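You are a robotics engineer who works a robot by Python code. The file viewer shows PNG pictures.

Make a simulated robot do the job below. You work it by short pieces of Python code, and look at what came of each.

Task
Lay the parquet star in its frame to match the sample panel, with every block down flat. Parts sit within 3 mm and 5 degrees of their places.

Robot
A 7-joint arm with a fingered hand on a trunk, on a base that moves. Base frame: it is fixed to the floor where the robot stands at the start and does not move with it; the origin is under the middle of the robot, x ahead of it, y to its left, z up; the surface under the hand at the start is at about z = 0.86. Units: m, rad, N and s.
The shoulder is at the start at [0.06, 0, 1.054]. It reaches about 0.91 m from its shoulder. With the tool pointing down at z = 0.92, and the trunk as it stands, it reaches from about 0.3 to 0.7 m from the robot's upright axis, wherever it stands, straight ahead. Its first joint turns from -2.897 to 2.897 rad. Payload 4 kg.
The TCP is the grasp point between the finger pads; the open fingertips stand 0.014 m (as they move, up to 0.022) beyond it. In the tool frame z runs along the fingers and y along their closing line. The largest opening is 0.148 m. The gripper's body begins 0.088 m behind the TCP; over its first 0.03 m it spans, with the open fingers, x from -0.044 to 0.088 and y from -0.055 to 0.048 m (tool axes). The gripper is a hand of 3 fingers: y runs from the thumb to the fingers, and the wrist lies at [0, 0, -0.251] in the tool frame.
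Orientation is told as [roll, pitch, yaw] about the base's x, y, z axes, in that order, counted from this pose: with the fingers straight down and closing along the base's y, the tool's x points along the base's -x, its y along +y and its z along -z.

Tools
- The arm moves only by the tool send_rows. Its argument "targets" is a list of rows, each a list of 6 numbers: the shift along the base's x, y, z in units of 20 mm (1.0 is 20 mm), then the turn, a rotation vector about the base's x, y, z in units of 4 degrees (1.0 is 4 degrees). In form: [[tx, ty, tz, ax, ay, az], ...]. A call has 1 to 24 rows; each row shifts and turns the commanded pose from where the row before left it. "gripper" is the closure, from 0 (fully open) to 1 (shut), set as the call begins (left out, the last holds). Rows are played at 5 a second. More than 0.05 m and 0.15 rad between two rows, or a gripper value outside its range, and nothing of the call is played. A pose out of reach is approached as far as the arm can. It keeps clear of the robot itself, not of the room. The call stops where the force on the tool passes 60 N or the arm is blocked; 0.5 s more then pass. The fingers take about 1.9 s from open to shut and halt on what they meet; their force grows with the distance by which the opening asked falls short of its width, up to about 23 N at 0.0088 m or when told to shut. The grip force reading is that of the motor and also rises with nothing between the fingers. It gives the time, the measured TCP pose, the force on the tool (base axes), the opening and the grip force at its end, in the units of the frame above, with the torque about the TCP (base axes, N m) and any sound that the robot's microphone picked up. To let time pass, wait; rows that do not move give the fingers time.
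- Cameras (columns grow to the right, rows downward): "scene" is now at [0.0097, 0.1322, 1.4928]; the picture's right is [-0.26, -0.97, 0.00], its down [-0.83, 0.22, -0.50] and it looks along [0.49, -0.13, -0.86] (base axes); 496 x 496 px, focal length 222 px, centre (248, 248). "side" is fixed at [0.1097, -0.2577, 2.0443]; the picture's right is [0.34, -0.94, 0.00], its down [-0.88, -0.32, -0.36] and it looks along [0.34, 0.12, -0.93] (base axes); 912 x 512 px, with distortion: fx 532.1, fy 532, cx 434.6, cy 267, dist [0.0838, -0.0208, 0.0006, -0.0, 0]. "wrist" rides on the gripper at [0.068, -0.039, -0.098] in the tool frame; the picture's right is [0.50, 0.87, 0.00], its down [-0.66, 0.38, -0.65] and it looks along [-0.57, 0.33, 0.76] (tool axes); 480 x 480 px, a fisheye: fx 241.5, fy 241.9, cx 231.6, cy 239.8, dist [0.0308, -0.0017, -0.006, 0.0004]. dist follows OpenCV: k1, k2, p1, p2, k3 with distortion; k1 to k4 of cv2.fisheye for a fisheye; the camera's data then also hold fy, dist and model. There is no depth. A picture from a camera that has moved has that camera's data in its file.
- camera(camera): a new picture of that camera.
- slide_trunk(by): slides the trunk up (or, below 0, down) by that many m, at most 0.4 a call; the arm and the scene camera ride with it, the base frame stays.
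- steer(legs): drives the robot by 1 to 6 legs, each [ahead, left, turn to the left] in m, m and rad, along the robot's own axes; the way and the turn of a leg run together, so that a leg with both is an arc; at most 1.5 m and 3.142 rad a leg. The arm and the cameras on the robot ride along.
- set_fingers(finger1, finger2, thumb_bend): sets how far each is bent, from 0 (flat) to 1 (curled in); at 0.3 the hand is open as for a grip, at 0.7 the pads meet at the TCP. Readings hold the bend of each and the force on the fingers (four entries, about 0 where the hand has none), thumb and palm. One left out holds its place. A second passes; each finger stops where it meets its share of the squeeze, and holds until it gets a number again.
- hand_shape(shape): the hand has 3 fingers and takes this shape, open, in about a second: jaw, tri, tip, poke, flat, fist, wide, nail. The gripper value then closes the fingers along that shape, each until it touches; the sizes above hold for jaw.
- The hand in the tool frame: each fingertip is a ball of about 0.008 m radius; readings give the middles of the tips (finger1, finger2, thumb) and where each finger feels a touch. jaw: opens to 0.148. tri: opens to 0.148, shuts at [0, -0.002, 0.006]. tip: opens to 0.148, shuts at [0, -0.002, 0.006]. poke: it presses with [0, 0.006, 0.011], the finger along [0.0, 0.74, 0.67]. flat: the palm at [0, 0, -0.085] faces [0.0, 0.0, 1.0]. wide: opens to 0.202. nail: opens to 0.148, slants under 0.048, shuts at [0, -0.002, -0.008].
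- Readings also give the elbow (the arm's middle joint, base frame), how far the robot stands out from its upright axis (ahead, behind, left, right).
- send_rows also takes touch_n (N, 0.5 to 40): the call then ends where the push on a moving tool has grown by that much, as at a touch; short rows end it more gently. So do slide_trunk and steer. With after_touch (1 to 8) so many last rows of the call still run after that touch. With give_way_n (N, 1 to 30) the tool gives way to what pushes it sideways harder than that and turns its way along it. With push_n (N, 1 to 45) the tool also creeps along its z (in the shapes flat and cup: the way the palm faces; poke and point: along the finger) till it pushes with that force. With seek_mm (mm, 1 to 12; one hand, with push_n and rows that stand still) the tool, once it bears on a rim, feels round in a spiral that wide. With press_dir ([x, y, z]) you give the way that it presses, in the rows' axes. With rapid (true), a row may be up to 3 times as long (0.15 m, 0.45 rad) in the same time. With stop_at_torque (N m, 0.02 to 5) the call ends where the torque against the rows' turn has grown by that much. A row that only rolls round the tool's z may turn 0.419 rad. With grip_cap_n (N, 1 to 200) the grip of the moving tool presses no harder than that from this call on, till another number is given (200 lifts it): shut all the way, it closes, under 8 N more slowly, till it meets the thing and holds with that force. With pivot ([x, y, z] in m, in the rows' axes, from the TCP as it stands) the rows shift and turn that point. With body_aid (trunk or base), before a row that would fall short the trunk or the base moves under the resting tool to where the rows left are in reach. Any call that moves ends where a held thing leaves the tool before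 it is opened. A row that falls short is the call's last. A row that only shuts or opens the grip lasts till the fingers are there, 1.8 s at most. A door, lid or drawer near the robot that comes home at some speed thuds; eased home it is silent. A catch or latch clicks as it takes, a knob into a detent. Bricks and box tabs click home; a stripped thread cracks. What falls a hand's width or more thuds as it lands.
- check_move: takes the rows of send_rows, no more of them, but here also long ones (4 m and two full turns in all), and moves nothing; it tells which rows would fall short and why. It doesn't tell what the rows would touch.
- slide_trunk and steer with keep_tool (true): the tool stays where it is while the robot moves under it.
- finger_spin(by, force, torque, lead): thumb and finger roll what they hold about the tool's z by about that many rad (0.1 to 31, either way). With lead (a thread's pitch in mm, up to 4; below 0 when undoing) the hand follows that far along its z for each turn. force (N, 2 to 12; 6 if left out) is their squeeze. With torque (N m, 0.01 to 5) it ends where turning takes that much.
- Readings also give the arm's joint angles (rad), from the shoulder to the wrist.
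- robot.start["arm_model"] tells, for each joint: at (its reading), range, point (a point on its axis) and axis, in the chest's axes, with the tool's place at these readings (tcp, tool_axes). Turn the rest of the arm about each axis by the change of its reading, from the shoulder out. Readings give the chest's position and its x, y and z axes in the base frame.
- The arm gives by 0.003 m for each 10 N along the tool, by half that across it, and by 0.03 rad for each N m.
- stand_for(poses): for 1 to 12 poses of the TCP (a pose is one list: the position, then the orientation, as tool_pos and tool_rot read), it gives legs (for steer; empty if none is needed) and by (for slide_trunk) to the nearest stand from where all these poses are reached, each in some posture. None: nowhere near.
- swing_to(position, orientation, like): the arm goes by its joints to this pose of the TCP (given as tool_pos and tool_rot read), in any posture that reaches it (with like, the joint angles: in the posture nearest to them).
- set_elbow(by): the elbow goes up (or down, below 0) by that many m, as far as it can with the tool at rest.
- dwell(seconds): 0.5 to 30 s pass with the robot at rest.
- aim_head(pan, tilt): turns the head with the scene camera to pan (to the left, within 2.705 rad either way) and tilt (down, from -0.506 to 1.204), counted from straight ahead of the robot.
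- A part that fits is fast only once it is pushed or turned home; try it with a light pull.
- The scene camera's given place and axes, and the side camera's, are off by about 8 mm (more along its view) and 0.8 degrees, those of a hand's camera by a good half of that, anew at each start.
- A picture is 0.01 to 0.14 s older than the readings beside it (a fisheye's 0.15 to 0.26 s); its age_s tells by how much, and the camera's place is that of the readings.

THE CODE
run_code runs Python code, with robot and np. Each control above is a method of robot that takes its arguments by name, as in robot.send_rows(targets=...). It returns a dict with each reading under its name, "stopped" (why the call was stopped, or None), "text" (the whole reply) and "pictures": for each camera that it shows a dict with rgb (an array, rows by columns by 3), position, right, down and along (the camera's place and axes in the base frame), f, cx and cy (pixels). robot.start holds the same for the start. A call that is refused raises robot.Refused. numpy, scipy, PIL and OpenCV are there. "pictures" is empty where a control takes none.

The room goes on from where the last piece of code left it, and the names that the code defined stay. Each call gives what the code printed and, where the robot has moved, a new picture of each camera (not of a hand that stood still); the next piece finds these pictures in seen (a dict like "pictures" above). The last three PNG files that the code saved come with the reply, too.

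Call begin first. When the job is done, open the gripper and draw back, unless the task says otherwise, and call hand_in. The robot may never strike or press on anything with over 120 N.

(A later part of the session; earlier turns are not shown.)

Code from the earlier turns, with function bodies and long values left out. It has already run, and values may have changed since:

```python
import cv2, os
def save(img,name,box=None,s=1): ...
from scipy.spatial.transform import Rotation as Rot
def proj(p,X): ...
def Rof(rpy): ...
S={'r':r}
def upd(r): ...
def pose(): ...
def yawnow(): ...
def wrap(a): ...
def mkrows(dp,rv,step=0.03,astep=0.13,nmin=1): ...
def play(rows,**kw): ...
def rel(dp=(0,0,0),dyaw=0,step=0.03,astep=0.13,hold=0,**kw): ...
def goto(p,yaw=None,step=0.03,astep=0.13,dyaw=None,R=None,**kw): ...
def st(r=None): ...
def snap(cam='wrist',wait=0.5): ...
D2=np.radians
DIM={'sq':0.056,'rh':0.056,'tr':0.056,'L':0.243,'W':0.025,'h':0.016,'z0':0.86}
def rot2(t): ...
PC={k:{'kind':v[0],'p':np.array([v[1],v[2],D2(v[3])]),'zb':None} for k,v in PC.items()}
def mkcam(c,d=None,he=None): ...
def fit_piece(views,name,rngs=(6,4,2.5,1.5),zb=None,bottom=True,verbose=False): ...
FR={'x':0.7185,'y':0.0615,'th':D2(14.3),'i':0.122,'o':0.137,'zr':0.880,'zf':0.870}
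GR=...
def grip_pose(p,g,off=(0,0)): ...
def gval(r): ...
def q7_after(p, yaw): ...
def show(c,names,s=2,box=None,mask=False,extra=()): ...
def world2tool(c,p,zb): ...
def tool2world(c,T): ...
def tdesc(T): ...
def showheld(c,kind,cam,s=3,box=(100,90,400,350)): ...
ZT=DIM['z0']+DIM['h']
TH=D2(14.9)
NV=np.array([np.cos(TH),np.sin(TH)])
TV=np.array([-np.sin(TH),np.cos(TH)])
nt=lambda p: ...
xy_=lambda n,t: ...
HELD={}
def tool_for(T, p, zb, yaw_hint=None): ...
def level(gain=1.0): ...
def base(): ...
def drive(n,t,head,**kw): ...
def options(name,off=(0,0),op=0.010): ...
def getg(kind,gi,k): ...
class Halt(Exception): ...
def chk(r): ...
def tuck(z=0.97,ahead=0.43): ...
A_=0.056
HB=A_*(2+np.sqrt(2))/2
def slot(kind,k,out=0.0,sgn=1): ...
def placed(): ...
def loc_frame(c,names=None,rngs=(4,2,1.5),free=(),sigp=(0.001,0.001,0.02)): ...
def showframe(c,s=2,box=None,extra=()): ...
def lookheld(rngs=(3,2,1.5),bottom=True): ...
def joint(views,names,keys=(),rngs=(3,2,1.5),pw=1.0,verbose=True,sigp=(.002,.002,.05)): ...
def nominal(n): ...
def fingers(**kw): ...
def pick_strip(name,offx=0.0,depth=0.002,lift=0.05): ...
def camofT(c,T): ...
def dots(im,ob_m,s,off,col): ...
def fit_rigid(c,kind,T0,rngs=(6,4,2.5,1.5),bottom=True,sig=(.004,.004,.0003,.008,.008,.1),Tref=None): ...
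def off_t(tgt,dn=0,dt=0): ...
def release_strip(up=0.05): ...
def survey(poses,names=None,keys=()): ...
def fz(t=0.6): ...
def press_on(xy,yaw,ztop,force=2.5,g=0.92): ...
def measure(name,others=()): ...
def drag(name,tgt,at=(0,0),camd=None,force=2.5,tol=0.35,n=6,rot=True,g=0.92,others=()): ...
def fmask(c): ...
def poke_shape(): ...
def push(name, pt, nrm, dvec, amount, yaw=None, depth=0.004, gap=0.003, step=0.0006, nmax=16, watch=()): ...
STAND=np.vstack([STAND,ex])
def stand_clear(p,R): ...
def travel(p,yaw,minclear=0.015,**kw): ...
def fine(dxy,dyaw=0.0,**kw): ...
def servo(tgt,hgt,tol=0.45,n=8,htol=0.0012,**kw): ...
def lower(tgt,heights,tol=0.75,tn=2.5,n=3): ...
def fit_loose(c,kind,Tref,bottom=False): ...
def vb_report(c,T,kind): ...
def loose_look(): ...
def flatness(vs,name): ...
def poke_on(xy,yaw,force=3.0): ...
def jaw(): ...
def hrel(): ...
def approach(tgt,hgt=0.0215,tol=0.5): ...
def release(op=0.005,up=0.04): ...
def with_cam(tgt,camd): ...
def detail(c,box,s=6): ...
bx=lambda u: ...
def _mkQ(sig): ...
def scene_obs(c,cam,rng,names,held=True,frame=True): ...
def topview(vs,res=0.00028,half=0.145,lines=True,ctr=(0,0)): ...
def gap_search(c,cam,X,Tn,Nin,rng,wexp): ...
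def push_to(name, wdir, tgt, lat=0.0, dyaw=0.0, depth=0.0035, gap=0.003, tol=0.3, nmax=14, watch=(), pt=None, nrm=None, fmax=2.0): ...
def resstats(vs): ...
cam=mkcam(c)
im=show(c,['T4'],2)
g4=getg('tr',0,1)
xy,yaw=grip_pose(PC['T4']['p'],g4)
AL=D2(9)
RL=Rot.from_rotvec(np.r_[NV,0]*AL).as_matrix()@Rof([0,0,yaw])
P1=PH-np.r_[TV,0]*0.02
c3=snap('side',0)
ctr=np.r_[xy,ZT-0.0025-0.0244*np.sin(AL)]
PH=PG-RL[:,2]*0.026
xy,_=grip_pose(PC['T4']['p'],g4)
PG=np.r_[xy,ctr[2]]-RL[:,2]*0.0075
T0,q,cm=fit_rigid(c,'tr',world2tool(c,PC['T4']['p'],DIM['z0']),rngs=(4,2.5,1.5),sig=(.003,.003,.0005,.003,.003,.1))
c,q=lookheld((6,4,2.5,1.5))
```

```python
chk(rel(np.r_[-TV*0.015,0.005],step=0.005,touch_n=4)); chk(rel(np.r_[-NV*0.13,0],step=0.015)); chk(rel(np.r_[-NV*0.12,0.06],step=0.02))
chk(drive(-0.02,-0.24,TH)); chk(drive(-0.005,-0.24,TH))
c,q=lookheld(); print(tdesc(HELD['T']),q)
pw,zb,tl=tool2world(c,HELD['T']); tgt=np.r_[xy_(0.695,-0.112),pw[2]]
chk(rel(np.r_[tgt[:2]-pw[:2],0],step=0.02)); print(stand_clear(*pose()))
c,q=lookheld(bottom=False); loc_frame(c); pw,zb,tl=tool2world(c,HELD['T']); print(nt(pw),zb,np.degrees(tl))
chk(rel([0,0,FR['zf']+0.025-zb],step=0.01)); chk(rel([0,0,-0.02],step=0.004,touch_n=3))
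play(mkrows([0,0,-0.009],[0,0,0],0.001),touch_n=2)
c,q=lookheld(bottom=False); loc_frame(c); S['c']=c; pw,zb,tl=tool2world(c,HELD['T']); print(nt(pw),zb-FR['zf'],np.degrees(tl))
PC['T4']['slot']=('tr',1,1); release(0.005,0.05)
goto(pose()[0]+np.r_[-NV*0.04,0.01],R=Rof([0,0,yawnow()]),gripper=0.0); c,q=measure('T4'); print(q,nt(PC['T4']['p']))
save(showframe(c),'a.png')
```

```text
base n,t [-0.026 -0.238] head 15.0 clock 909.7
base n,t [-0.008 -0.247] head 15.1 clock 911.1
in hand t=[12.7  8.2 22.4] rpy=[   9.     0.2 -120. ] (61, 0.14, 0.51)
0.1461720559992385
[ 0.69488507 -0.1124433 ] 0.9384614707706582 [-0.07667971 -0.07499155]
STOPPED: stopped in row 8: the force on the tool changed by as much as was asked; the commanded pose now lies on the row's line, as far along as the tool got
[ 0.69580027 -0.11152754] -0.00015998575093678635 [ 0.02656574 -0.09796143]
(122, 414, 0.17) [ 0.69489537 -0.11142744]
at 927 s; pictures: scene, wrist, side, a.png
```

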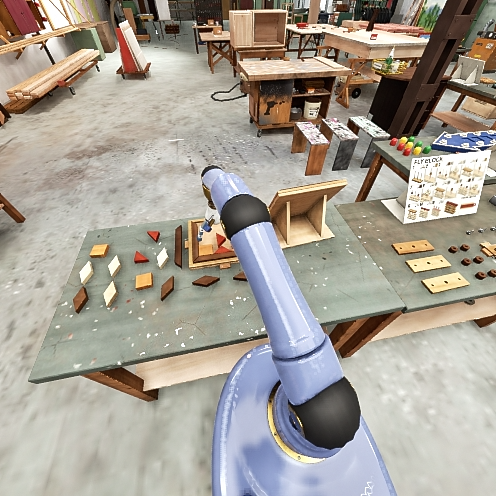

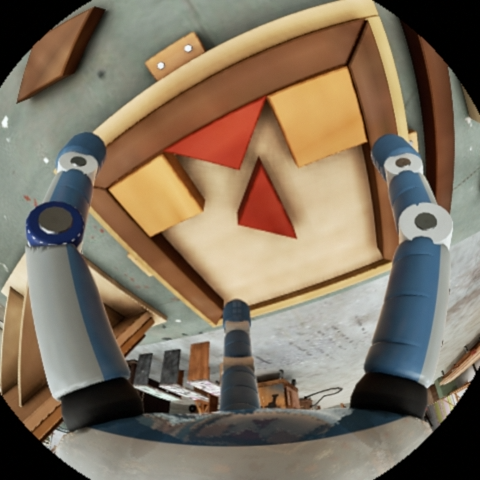

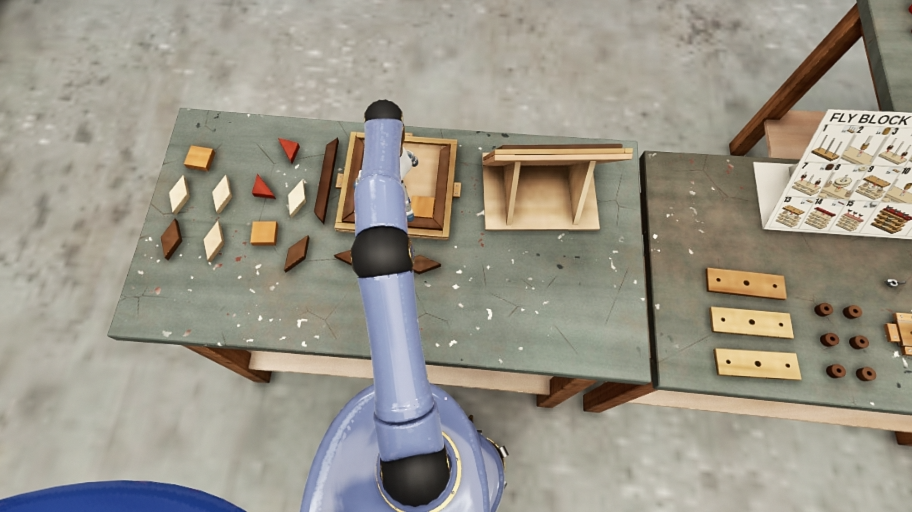

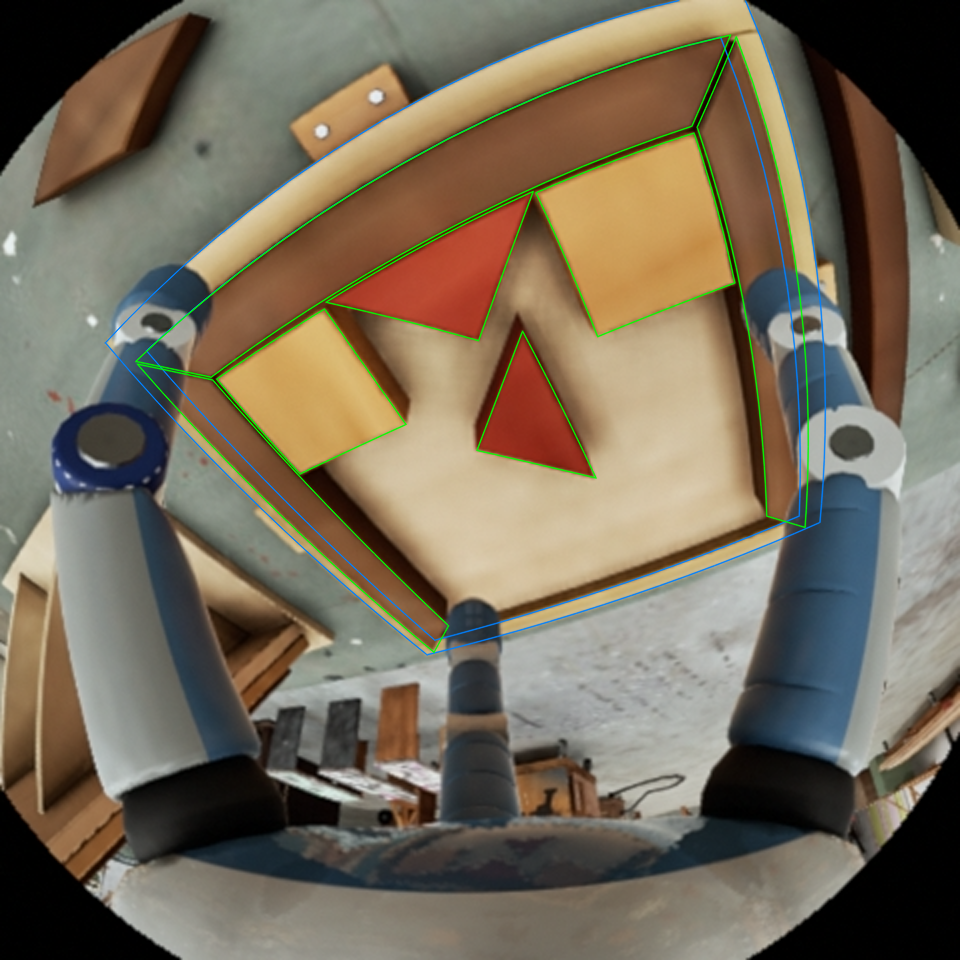

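```python
chk(goto(np.r_[pose()[0][:2],0.99])); tuck(1.03,0.38); chk(travel(pose()[0],wrap(TH-D2(100))))
upd(robot.aim_head(pan=0.0,tilt=0.8))
chk(drive(-0.12,0.2,TH)); chk(drive(-0.12,1.0,TH)); chk(drive(0.6,1.0,TH)); 
c=snap('scene',0)
chk(drive(1.4,1.0,TH-np.pi/2)); c2=snap('scene',0)
save(np.hstack([c['rgb'],c2['rgb']]),'a.png')
```

```text
base n,t [-0.114  0.2  ] head 14.3 clock 937.9
base n,t [-0.127  0.999] head 15.0 clock 943.5
base n,t [0.595 1.002] head 14.8 clock 948.9
STOPPED: stopped in leg 1: the robot was blocked (the scanner: something stands in the base's way); the commanded pose is now the measured one
base n,t [1.112 0.532] head -70.0 clock 959.0
Traceback (most recent call last):
  File "code67", line 6, in <module>
    chk(drive(1.4,1.0,TH-np.pi/2)); c2=snap('scene',0)
    ~~~^^^^^^^^^^^^^^^^^^^^^^^^^^^
  File "code25", line 24, in chk
    if r.get('stopped'): raise Halt(r['stopped'])
                         ^^^^^^^^^^^^^^^^^^^^^^^^
Halt: stopped in leg 1: the robot was blocked (the scanner: something stands in the base's way); the commanded pose is now the measured one
at 959 s; pictures: scene, wrist, side
```

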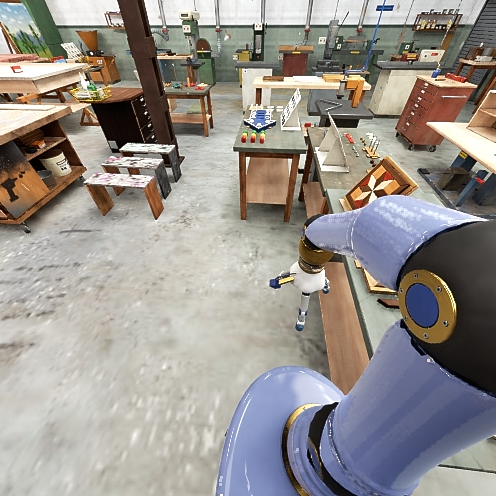

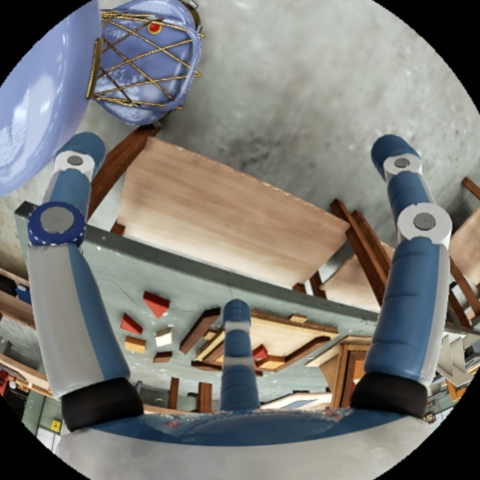

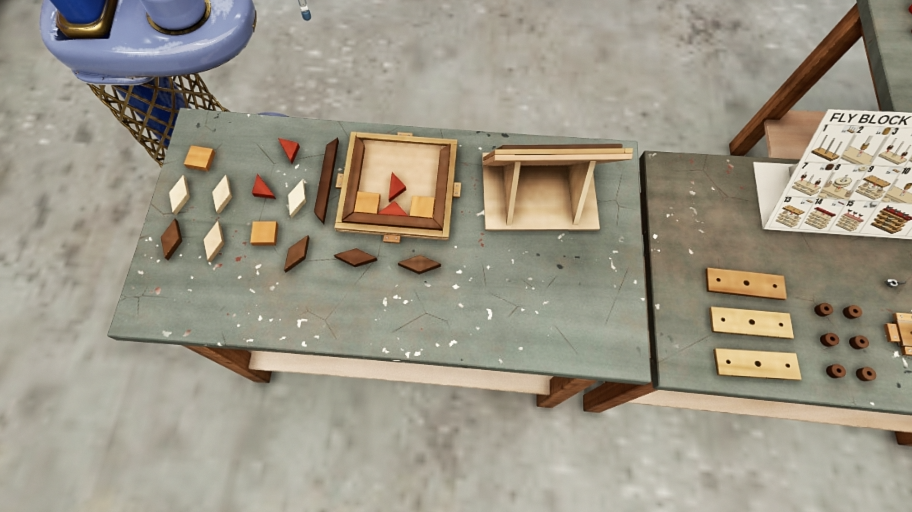

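```python
print(S['r']['text'][:400])
def drive(n,t,head=None,**kw):
    b=base(); dh=0 if head is None else wrap(head-b[2])
    if abs(dh)>0.05: raise Halt('turn on the spot first')
    d=rot2(-b[2]-dh/2)@(xy_(n,t)-b[:2]); r=upd(robot.steer(legs=[[float(d[0]),float(d[1]),float(dh)]],**kw))
    b=base(); print('base n,t',nt(b).round(3),'head',np.degrees(wrap(b[2]-TH)).round(1)); return r
def turn(head):
    return upd(robot.steer(legs=[[0.0,0.0,float(wrap(head-base()[2]))]]))
HF=wrap(TH+np.pi)
chk(drive(1.45,0.56)); chk(turn(HF)); chk(drive(1.42,-0.30,HF)); upd(robot.aim_head(pan=0.35,tilt=0.6)); cS=snap('scene',0)
chk(drive(1.40,-0.10,HF)); chk(drive(1.20,-0.10,HF)); upd(robot.aim_head(pan=0.0,tilt=0.9)); st()
save(cS['rgb'],'a.png',s=2)
```

```text
clock: 959.0
tool_pos: [1.0629, 0.4467, 1.0306]
tool_rot: [0.002, -0.001, -2.972]
force: [-0.4, -0.9, -0.4]
moment: [0.01, 0.02, -0.01]
gripper_width: 0.1467
grip_force: 0.1
shape: jaw
bend: [0.3, 0.3, 0.3]
finger forces: [0.0, 0.0, 0.0, 0.0, 0.0, 0.1]
fingertips: [[0.0716, 0.0403, 0.0058], [-0.0714, 0.0413, 0.0047], [-0.0003, -0.0822, 0.0068]]
joint angles: [-0.22, 0.04, -0.222, 2.251, 0.012, 0.8
base n,t [1.447 0.562] head -85.1
base n,t [ 1.427 -0.296] head -179.9
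base n,t [ 1.396 -0.099] head 179.8
base n,t [ 1.203 -0.103] head -179.8
pos [0.8259, 0.1115, 1.0312] rot [0.001, -0.001, 1.653] F [-0.2, 0.2, 0.0] w 0.1467 ff [0.1, 0.1, 0.0, 0.1, 0.0] q [-0.22, 0.04, -0.222, 2.251, 0.012, 0.848, 0.173]
at 978 s; pictures: scene, wrist, side, a.png
```

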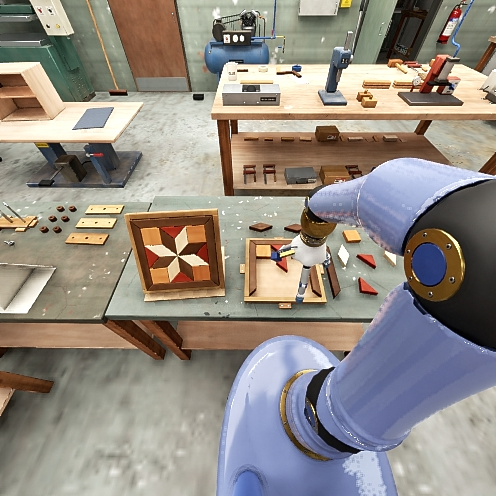

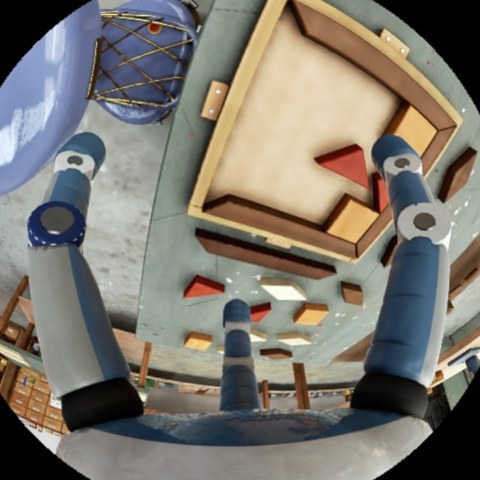

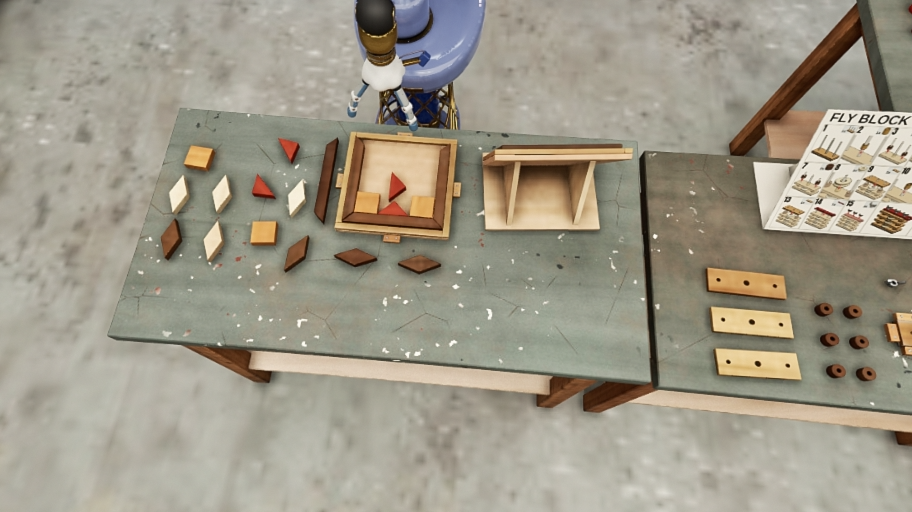

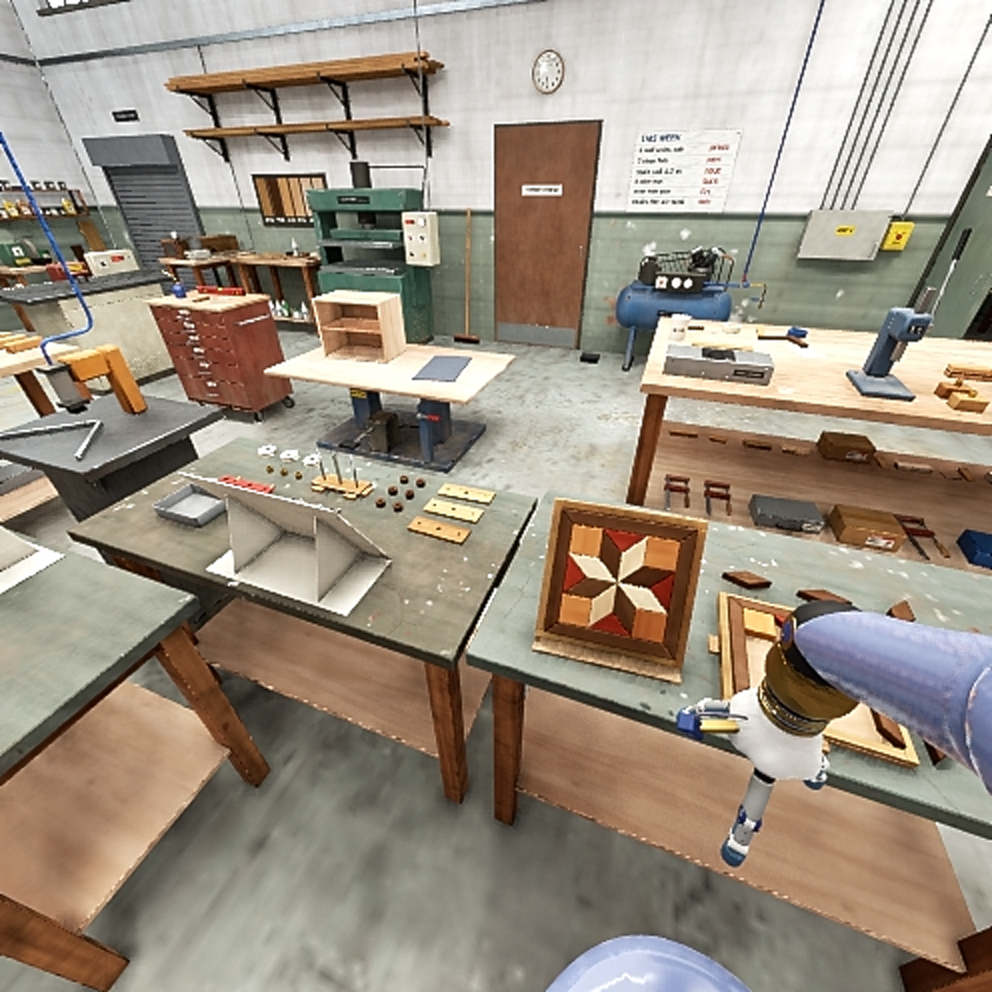

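```python
chk(goto(np.r_[xy_(0.74,-0.11),0.97])); level()
VS=survey([(0.74,-0.11,0.95,-60),(0.75,-0.13,0.945,0),(0.74,-0.13,0.945,60),(0.71,-0.13,0.95,120),(0.70,-0.12,0.95,185)])
joint(VS,placed(),keys=('x','y','th','i','o','zr','zf'),rngs=(3,2,1.5))
resstats(VS); st()
save(topview(VS,0.00025),'a.png')
```

```text
med 0.215 2683 SQa[ 0.3 -0.5 -0.4] SQd[ 0.7  0.4 -0.4] T3[-0.6  0.7 -0.4] T4[-15.  -78.5   0.7] S1[-0.7 -0.7  0. ] S2[ 0.6  0.2 -0.1] S3[-0.8 -0.2  0.1]
{'x': 719.1, 'y': 57.82, 'th': 14.78, 'i': 121.76, 'o': 137.09, 'zr': 881.29, 'zf': 872.75}
  med 0.204 2685 SQa[ 0.2 -0.5 -0.4] SQd[ 0.7  0.3 -0.3] T3[-0.8  0.6 -0.5] T4[-15.  -78.5   0.8] S1[-0.8 -0.6  0.1] S2[ 0.5  0.3 -0. ] S3[-0.8 -0.3  0.1]
fr/it:0.0,0.3,-0.0,-0.4,-0.4; fr/ot:0.1,-0.1,0.1,0.0,0.0; SQa/0:0.3,0.2,0.0,-0.6,0.2; SQa/1:0.1,0.1,0.5,-0.5; SQa/2:0.7,0.4,0.4; SQa/3:0.2,-0.3,0.2; SQd/0:0.2,0.2,-0.0; SQd/1:0.2,0.4,0.2,0.4,0.2; SQd/2:0.7,0.0,0.1,-0.3,-0.2; SQd/3:-0.6,0.2,0.5,0.3,0.4; T3/0:0.2,0.2,-0.3,-0.3; T3/1:-0.3,-0.2,-0.2,-0.1,0.1; T3/2:0.1,0.0,-0.0,-0.1,-0.6; T4/0:0.2,0.2,-0.5,-0.1,0.7; T4/1:-0.1,0.2,-0.1,0.2,0.0; T4/2:-0.9,-0.3,0.4,0.0,0.2; S1/0:-0.6,-0.2,-0.5,-0.8,-0.8; S1/1:-0.5,-0.3,-0.3,-0.0; S1/2:-0.3,-0.2,-0.3,-0.0; S1/3:0.2,-0.3,-0.5,-0.0; S2/0:-0.1,-0.1,0.1,0.2,-0.1; S2/1:0.4,0.2,-0.0,-0.3; S2/2:0.3,0.2,-0.1,-0.1,0.1; S2/3:-0.0,-0.3,0.1,-0.0; S3/0:-0.0,-0.1,-0.2,-0.1,-0.0; S3/2:-0.1,-0.1,0.3,0.1,-0.1; S3/3:-0.0,-0.0,-0.0,-1.0; S3/1:-0.5,-0.3,0.1
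pos [0.7081, 0.0652, 0.9495] rot [0.002, -0.001, -0.23] F [0.25, 0.06, 0.21] w 0.1467 ff [0.1, 0.0, 0.0, 0.1, 0.0] q [-0.546, 0.593, -0.654, 1.881, 0.478, 0.831, 1.709]
at 998 s; pictures: scene, wrist, side, a.png
```

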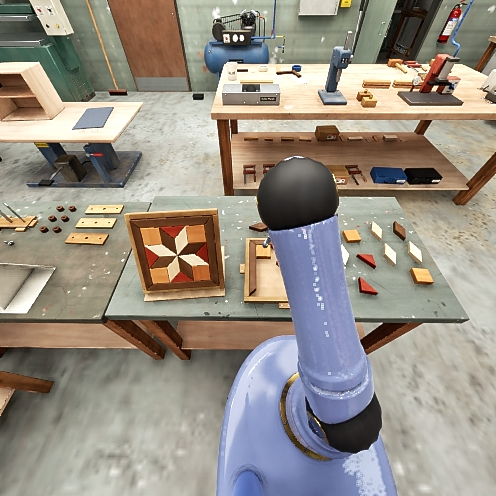

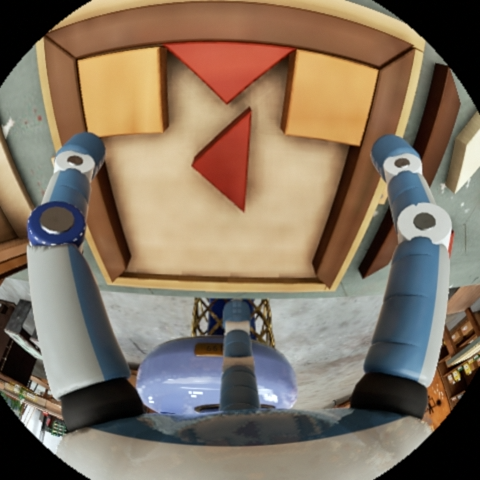

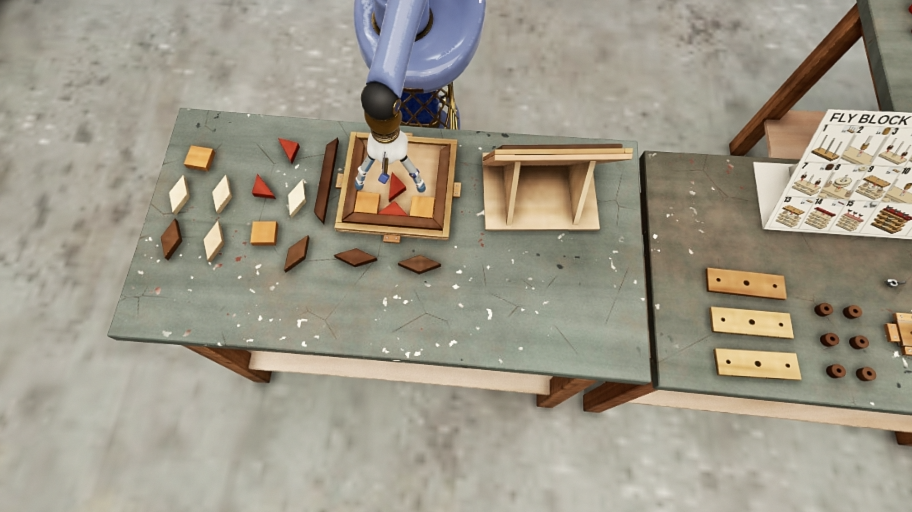

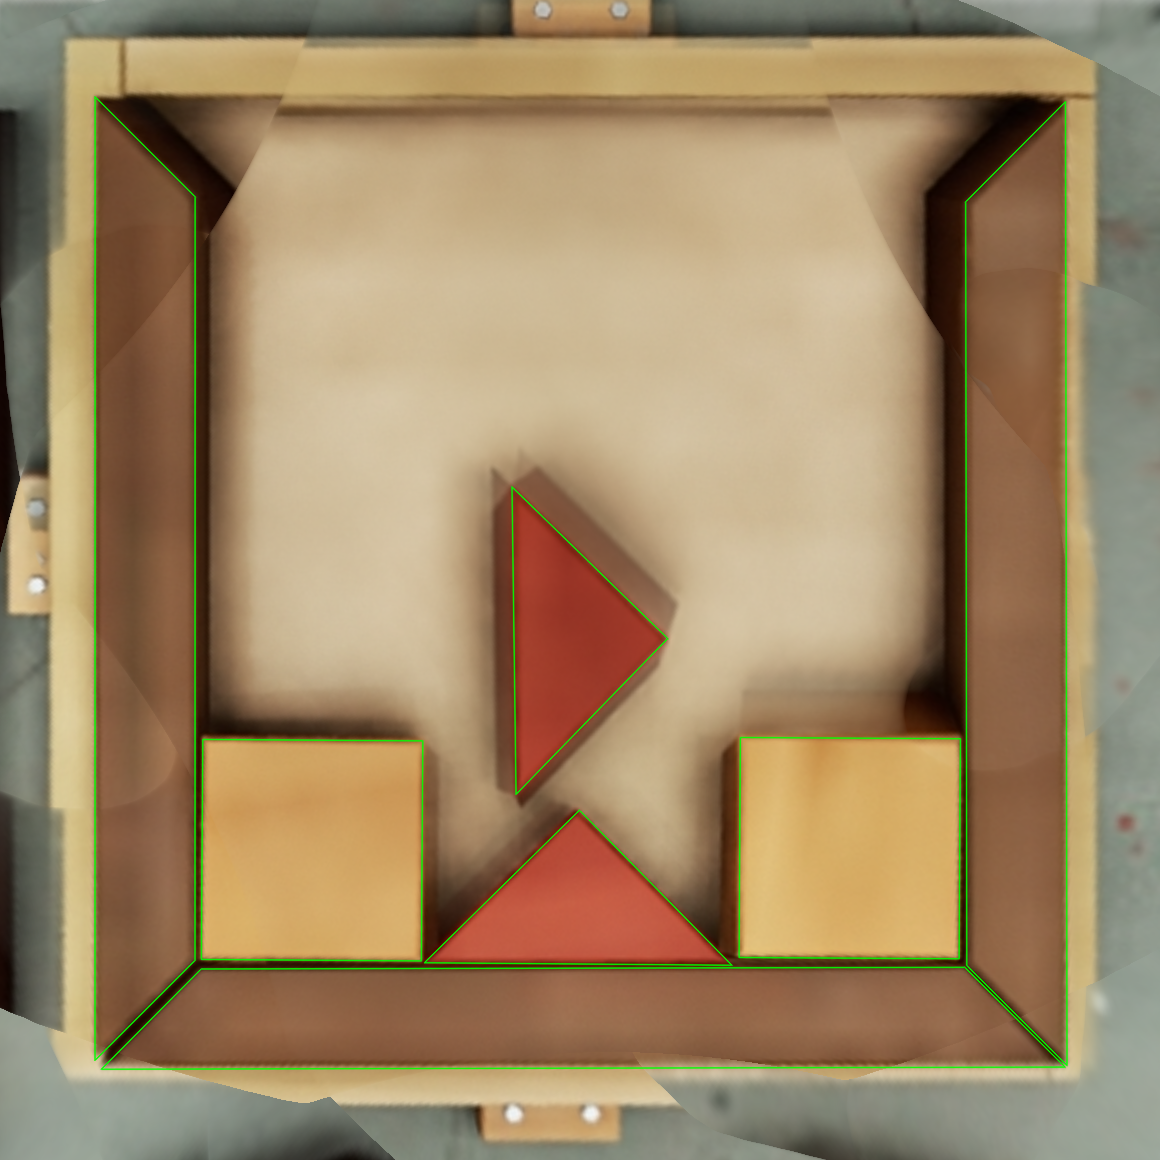

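```python
FR.update(i=0.1218,o=0.1372,zr=0.8811,zf=0.8730)
for n in placed(): PC[n]['zb']=FR['zf']
joint(VS,placed(),rngs=(2,1.5))
q=fit_piece(VS[2:],'S4',rngs=(8,5,3,2),verbose=True)
for n in('C1','T1','T2','SQb','D1'): fit_piece(VS[:2],n,rngs=(6,4,3,2),verbose=True)
chk(goto(np.r_[pose()[0][:2],0.96])); chk(drive(1.19,-0.03,HF))
pick_strip('S4',offx=-0.029,depth=0.001)
if S['r']['finger forces'][4]<3.5: fingers(thumb_bend=0.82); upd(robot.dwell(seconds=0.6)); print(S['r']['finger forces']); lookheld()
HELD['Tref']=HELD['T']
chk(rel([0,0,0.012],step=0.003)); c,q=lookheld(); print(tdesc(HELD['T']),q); st()
save(showheld(c,'st',c['cm'],2,(0,0,480,480)),'a.png')
```

```text
med 0.209 2686 SQa[ 0.4 -0.5 -0.4] SQd[ 0.9  0.4 -0.4] T3[-0.6  0.6 -0.4] T4[-15.  -78.4   0.8] S1[-0.6 -0.7  0.1] S2[ 0.5  0.2 -0. ] S3[-0.7 -0.1  0.1]
S4 [669.4 231.4] 15.0 moved [ 1.4 -6.6] (202, 0.1)
C1 [600.5 277.8] 5.4 moved [ 7.5 -4.2] (56, 0.26)
T1 [711.4 362. ] -130.2 moved [ 4.4 -8. ] (62, 0.1)
T2 [604.9 360.9] 57.1 moved [ 7.9 -8.1] (142, 0.18)
SQb [487.  307.7] 19.8 moved [ 4.  -9.3] (61, 0.14)
D1 [465.9 214.3] -6.9 moved [ 3.6 -1.4] (114, 0.2)
base n,t [ 1.191 -0.025] head -180.0
[[0.0397, 0.0225, 0.0065], [-0.0395, 0.0229, 0.0063], [-0.0001, -0.0343, 0.0059]] [0.49, 0.5, 0.56]
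S4 [672.3 234.3] 14.9 moved [2.8 2.9] (275, 0.12)
  at grip: off [ 0.3 -0.6  0.6] -0.0 (279, 0.11) in hand t=[-29.2  -0.6  22.3] rpy=[-0.  -0.1 -0. ]
   [[0.0399, 0.0247, 0.0057], [-0.0397, 0.0241, 0.0059], [0.0001, -0.0151, 0.0071]] [1.5, 1.3, 0.1, 0.0, 3.1, 0.0] [0.49, 0.49, 0.67] 3.2
   in hand t=[-29.2   4.4  22.4] rpy=[0.1 0.1 0. ] (209, 0.1, 0.64)
[2.8, 2.5, 0.0, 0.0, 5.2, 0.0]
in hand t=[-29.1   5.4  22.2] rpy=[-2.6  0.1  0.1] (208, 0.13, 0.57)
pos [0.644, 0.2265, 0.8947] rot [0.001, 0.004, 0.262] F [-0.02, -0.19, -0.41] w 0.0398 ff [2.6, 2.5, 0.0, 0.0, 5.3] q [-0.183, 0.691, -0.473, 1.854, 0.466, 0.703, 1.016]
at 1014 s; pictures: scene, wrist, side, a.png
```

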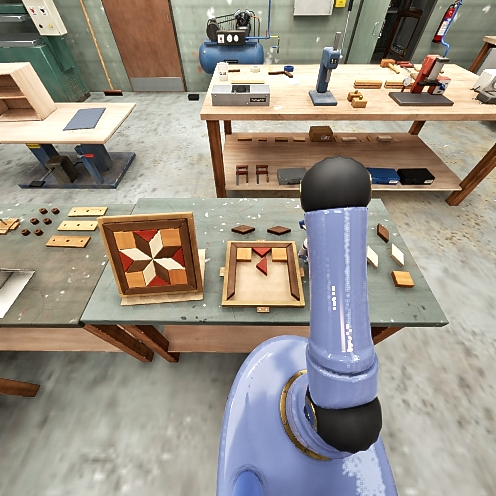

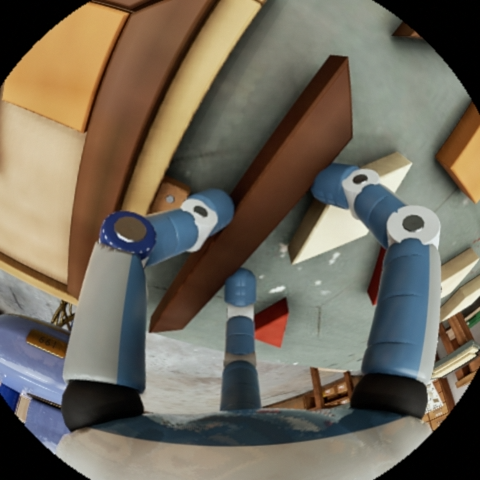

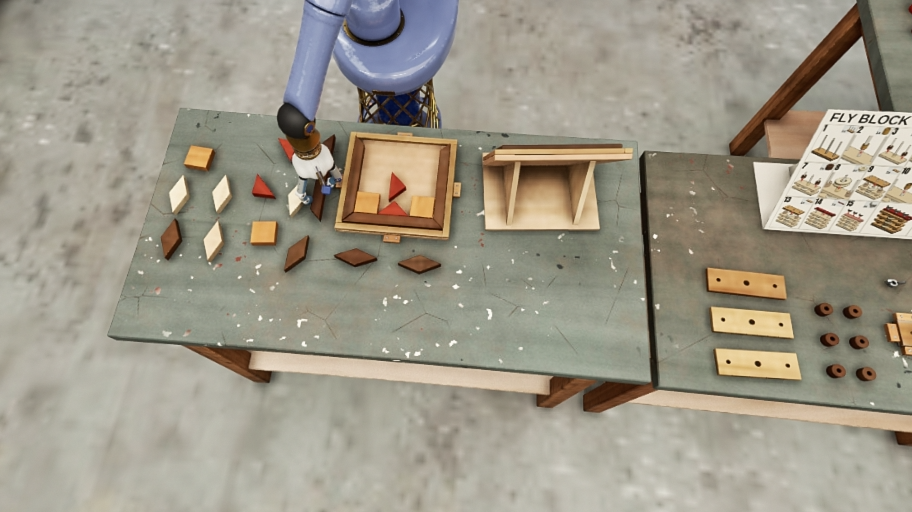

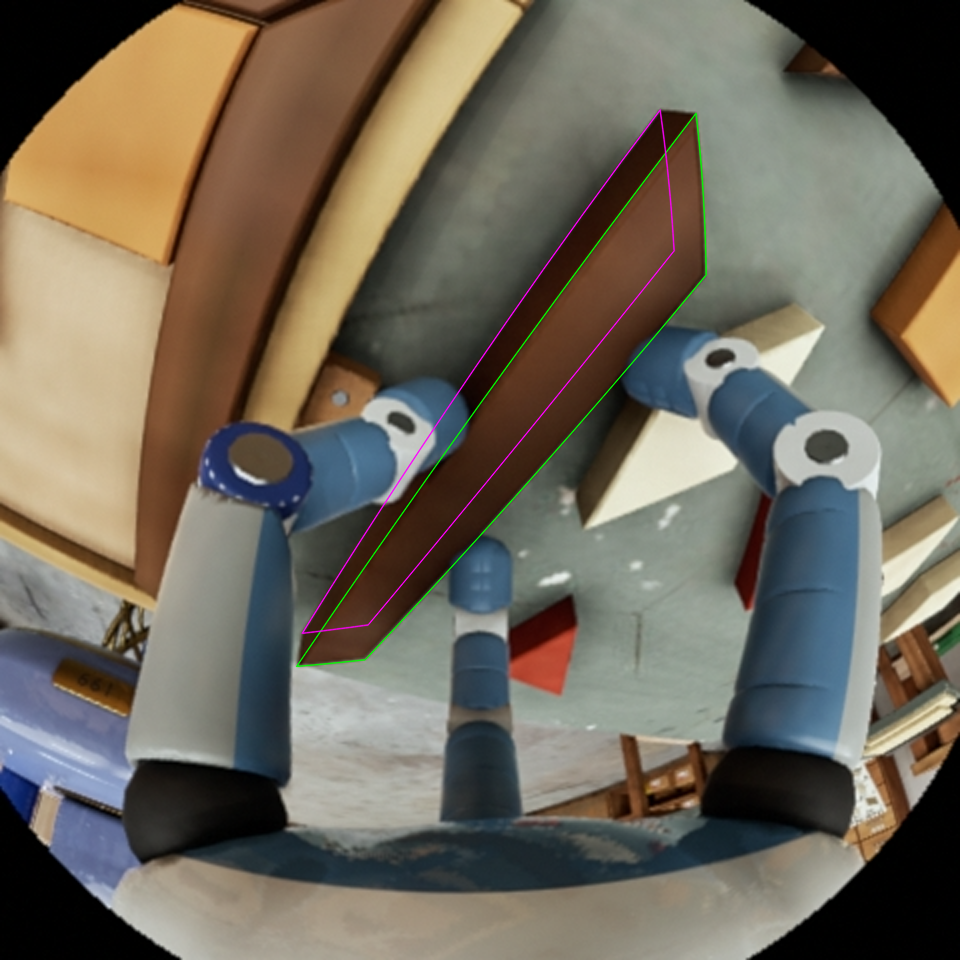

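```python
import inspect as _insp
names=['rel','goto','travel','level','play','mkrows','chk','base','drive','turn','pick','release_strip','lookheld','tool_for','with_cam','best_sym','off_t','nominal','sight','corr','servo','approach','hrel','lower','release','inspect','measure','survey','push_to','poke_on','options','goodhold','slot','poly']
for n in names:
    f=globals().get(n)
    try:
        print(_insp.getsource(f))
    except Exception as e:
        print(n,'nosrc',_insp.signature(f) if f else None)
print(HELD.keys()); print(pose())
```

```text
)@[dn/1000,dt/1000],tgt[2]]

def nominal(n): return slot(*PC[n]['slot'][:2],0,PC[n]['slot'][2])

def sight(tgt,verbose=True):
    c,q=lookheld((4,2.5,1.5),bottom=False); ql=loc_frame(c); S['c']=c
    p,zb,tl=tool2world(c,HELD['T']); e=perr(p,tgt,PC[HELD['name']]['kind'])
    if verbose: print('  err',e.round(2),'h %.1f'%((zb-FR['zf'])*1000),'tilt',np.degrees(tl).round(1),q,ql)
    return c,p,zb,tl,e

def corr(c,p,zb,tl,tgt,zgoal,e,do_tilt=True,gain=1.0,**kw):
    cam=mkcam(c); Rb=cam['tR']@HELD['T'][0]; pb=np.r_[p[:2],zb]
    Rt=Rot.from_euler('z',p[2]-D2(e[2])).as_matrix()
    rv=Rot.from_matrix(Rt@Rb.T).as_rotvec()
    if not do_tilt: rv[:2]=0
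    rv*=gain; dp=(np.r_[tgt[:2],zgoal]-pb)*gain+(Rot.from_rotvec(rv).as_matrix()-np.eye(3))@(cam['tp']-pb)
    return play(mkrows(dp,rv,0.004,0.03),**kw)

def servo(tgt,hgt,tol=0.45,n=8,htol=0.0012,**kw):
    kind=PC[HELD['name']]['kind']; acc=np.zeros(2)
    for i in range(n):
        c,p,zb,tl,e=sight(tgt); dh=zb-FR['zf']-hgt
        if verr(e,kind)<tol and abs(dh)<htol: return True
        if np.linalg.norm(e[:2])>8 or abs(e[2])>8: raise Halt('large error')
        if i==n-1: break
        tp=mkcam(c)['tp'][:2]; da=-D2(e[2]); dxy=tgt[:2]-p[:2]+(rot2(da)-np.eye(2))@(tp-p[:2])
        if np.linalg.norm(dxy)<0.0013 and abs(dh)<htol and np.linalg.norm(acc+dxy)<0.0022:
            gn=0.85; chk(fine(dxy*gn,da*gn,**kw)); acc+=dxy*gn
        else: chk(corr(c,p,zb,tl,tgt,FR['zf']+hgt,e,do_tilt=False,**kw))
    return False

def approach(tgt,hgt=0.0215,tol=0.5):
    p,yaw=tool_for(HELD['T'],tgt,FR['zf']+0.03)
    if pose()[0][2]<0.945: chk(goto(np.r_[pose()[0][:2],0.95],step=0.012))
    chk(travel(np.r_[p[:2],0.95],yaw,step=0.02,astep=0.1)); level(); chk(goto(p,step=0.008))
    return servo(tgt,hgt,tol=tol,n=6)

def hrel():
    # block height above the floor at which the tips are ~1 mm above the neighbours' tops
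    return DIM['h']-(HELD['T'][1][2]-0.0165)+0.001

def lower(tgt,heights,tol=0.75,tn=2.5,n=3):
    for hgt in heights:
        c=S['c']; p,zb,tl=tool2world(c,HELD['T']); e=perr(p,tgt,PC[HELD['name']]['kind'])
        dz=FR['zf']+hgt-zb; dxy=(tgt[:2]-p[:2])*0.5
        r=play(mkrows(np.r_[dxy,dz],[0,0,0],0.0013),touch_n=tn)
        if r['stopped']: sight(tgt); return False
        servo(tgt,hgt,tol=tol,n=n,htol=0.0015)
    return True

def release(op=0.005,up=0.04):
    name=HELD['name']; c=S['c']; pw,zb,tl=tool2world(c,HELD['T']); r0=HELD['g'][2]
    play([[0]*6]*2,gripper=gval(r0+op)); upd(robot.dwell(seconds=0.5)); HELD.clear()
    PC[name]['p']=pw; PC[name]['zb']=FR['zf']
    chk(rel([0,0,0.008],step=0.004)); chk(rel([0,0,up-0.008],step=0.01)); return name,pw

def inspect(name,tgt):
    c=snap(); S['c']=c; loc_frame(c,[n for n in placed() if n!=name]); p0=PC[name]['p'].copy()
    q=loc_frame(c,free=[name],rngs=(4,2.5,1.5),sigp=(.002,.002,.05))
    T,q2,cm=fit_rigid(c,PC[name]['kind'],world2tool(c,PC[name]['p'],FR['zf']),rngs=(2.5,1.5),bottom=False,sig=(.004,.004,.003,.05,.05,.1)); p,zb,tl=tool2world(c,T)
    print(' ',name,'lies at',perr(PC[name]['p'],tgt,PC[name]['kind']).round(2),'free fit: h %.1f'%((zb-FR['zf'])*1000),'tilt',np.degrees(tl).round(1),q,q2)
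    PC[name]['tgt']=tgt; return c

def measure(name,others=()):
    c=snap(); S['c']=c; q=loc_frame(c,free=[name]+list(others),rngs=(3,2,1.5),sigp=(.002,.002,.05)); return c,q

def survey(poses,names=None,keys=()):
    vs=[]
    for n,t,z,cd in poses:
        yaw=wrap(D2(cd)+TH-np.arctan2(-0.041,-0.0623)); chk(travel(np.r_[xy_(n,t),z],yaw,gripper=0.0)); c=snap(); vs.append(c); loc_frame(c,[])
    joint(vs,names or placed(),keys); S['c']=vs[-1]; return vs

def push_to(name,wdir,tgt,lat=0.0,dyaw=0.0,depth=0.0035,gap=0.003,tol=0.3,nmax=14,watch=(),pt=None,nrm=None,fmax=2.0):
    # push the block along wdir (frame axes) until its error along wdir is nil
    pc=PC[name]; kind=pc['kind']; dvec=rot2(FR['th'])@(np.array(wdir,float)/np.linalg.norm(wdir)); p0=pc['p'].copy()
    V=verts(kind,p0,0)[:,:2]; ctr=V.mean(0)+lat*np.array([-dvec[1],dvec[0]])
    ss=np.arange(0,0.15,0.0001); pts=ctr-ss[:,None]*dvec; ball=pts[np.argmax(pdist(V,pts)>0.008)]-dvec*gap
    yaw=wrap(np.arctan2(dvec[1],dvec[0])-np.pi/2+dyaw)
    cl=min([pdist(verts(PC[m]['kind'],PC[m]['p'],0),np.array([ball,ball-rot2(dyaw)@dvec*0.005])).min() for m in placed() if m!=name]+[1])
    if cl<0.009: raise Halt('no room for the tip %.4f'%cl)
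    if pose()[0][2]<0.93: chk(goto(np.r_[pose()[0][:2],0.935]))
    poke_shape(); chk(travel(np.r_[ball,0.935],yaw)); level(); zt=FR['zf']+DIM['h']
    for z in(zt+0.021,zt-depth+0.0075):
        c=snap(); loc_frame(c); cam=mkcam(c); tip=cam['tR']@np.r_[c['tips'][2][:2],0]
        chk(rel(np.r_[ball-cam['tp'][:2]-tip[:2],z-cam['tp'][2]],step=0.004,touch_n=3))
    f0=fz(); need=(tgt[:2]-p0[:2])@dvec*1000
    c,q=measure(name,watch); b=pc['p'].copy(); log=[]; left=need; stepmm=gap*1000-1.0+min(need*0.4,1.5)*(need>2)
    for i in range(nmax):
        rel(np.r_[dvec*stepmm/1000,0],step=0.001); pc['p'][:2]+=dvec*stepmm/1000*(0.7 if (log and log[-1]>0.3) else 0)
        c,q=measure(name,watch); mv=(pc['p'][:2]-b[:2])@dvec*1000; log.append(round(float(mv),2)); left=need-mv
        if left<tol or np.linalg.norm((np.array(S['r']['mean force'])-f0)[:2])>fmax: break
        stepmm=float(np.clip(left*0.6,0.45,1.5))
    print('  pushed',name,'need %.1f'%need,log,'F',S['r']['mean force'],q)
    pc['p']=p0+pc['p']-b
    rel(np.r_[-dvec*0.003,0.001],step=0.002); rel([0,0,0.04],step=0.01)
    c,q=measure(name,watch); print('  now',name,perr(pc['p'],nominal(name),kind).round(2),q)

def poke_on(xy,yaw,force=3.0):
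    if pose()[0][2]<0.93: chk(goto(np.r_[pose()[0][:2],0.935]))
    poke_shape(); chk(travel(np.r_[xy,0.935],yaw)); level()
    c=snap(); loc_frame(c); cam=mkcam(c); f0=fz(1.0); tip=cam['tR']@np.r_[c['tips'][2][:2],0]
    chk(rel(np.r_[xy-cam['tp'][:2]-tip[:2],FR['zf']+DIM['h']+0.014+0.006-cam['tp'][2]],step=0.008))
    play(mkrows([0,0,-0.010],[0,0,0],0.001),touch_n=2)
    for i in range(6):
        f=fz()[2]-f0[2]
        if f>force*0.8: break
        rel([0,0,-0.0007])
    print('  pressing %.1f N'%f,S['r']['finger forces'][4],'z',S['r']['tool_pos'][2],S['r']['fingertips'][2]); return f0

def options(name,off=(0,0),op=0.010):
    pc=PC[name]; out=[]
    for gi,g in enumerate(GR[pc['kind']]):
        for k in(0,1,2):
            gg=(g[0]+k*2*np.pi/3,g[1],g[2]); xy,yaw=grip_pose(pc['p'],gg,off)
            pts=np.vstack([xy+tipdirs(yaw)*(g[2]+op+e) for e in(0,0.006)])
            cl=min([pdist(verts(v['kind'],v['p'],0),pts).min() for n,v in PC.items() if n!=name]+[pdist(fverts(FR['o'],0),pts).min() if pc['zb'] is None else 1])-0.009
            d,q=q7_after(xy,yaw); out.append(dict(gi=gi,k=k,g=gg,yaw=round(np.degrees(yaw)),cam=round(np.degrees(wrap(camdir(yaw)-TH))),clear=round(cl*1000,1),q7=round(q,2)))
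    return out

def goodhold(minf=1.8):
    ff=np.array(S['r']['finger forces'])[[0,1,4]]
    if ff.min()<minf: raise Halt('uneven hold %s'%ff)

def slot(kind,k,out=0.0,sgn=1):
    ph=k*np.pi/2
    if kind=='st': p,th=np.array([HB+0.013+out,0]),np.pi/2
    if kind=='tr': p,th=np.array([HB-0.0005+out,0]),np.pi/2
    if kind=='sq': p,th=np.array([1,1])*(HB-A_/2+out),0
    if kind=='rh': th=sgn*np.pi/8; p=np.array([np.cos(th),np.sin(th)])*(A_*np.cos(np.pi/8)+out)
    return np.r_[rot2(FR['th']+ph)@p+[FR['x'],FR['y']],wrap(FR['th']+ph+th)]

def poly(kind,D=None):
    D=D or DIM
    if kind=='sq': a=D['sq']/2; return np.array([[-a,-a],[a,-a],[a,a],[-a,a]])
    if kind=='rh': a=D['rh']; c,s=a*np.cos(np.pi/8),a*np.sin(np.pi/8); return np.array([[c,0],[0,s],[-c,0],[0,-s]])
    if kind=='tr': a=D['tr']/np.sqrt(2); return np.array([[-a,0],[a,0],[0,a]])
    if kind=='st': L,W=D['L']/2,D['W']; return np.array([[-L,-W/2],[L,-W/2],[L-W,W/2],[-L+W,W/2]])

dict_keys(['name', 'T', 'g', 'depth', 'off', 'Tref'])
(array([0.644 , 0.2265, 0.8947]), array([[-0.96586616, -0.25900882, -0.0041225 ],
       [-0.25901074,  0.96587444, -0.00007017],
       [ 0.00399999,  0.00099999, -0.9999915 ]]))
at 1014 s; pictures: none, as the robot has not moved
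```

```python
names=['rel','goto','travel','level','play','mkrows','chk','base','drive','turn','pick','release_strip','lookheld','tool_for','with_cam','best_sym','off_t','fine','verr','perr']
print(GR); print(DIM,HB,A_); print({k:(np.round(nt(v['p'][:2]),3),round(np.degrees(v['p'][2]-TH),1),v.get('zb'),v.get('slot')) for k,v in PC.items()})
```

```text
{'rh': [(1.5707963267948966, (0, 0.00255), 0.0315), (-1.5707963267948966, (0, -0.00255), 0.0315)], 'tr': [(1.5707963267948966, (0, 0.0164), 0.0244)], 'sq': [(0.0, (np.float64(0.004), np.float64(0.0)), 0.041), (1.5707963267948966, (np.float64(2.4492935982947063e-19), np.float64(0.004)), 0.041), (3.141592653589793, (np.float64(-0.004), np.float64(4.898587196589413e-19)), 0.041), (4.71238898038469, (np.float64(-7.347880794884119e-19), np.float64(-0.004)), 0.041)], 'st': [(1.5707963267948966, (0, 0.0068), 0.0273), (-1.5707963267948966, (0, -0.0068), 0.0273)]}
{'sq': 0.055, 'rh': 0.05465, 'tr': 0.05435, 'L': 0.2409, 'W': 0.025, 'h': 0.018, 'z0': 0.8617} 0.09559797974644665 0.056
{'SQa': (array([ 0.643, -0.062]), np.float64(-0.5), 0.873, ('sq', 1, 1)), 'SQb': (array([0.55 , 0.172]), np.float64(4.9), None, None), 'SQc': (array([0.737, 0.385]), np.float64(-4.9), None, None), 'SQd': (array([ 0.643, -0.196]), np.float64(-90.5), 0.873, ('sq', 2, 1)), 'D1': (array([0.505, 0.087]), np.float64(-21.8), None, None), 'D2': (array([ 0.504, -0.049]), np.float64(-89.5), None, None), 'D3': (array([ 0.5  , -0.201]), np.float64(-86.6), None, None), 'D4': (array([0.519, 0.389]), np.float64(2.3), None, None), 'C1': (array([0.652, 0.114]), np.float64(-9.5), None, None), 'C2': (array([0.645, 0.298]), np.float64(0.1), None, None), 'C3': (array([0.635, 0.401]), np.float64(0.5), None, None), 'C4': (array([0.518, 0.289]), np.float64(0.2), None, None),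 'T1': (array([0.781, 0.167]), np.float64(-145.1), None, None), 'T2': (array([0.677, 0.193]), np.float64(42.2), None, None), 'T3': (array([ 0.614, -0.128]), np.float64(-90.5), 0.873, ('tr', 2, 1)), 'T4': (array([ 0.695, -0.112]), np.float64(-179.4), 0.873, ('tr', 1, 1)), 'S1': (array([ 0.601, -0.129]), np.float64(-90.0), 0.873, ('st', 2, 1)), 'S2': (array([ 0.711, -0.02 ]), np.float64(-180.1), 0.873, ('st', 1, 1)), 'S3': (array([ 0.709, -0.238]), np.float64(0.0), 0.873, ('st', 3, 1)), 'S4': (array([0.71 , 0.054]), np.float64(0.0), None, None)}
at 1014 s; pictures: none, as the robot has not moved
```

```python
chk(rel([0,0,0.06],step=0.012))
c,q=lookheld(); S['c']=c; print(tdesc(HELD['T']),q,S['r']['finger forces'],S['r']['joint angles'])
PC['S4']['slot']=('st',0,1)
TA=off_t(slot('st',0),dn=-0.3,dt=-0.3)
p,yaw=tool_for(HELD['T'],TA,FR['zf']+0.03); print(nt(p),p,np.degrees(yaw),q7_after(p,yaw),nt(base()),nt(pose()[0]))
s=snap('side',0); save(s['rgb'],'side.png',None,2)
s=snap('scene',0); save(s['rgb'],'scene.png',None,2)
showheld(c)
```

```text
in hand t=[-29.1   5.3  22.2] rpy=[-2.6  0.1  0.1] (201, 0.13, 0.56) [2.7, 2.4, 0.1, 0.1, 5.1, 0.1] [-0.234, 0.578, -0.538, 1.827, 0.387, 0.838, 1.077]
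[ 0.8233374  -0.15861375] [0.83643837 0.05842652 0.92522648] 104.7346135439405 (np.float64(1.5659638471456088), np.float64(0.09297104102813103)) [ 1.19058286 -0.02508122] [0.67954326 0.05325788]
Traceback (most recent call last):
  File "code74", line 8, in <module>
    showheld(c)
    ~~~~~~~~^^^
TypeError: showheld() missing 2 required positional arguments: 'kind' and 'cam'
at 1016 s; pictures: scene, wrist, side, side.png, scene.png
```

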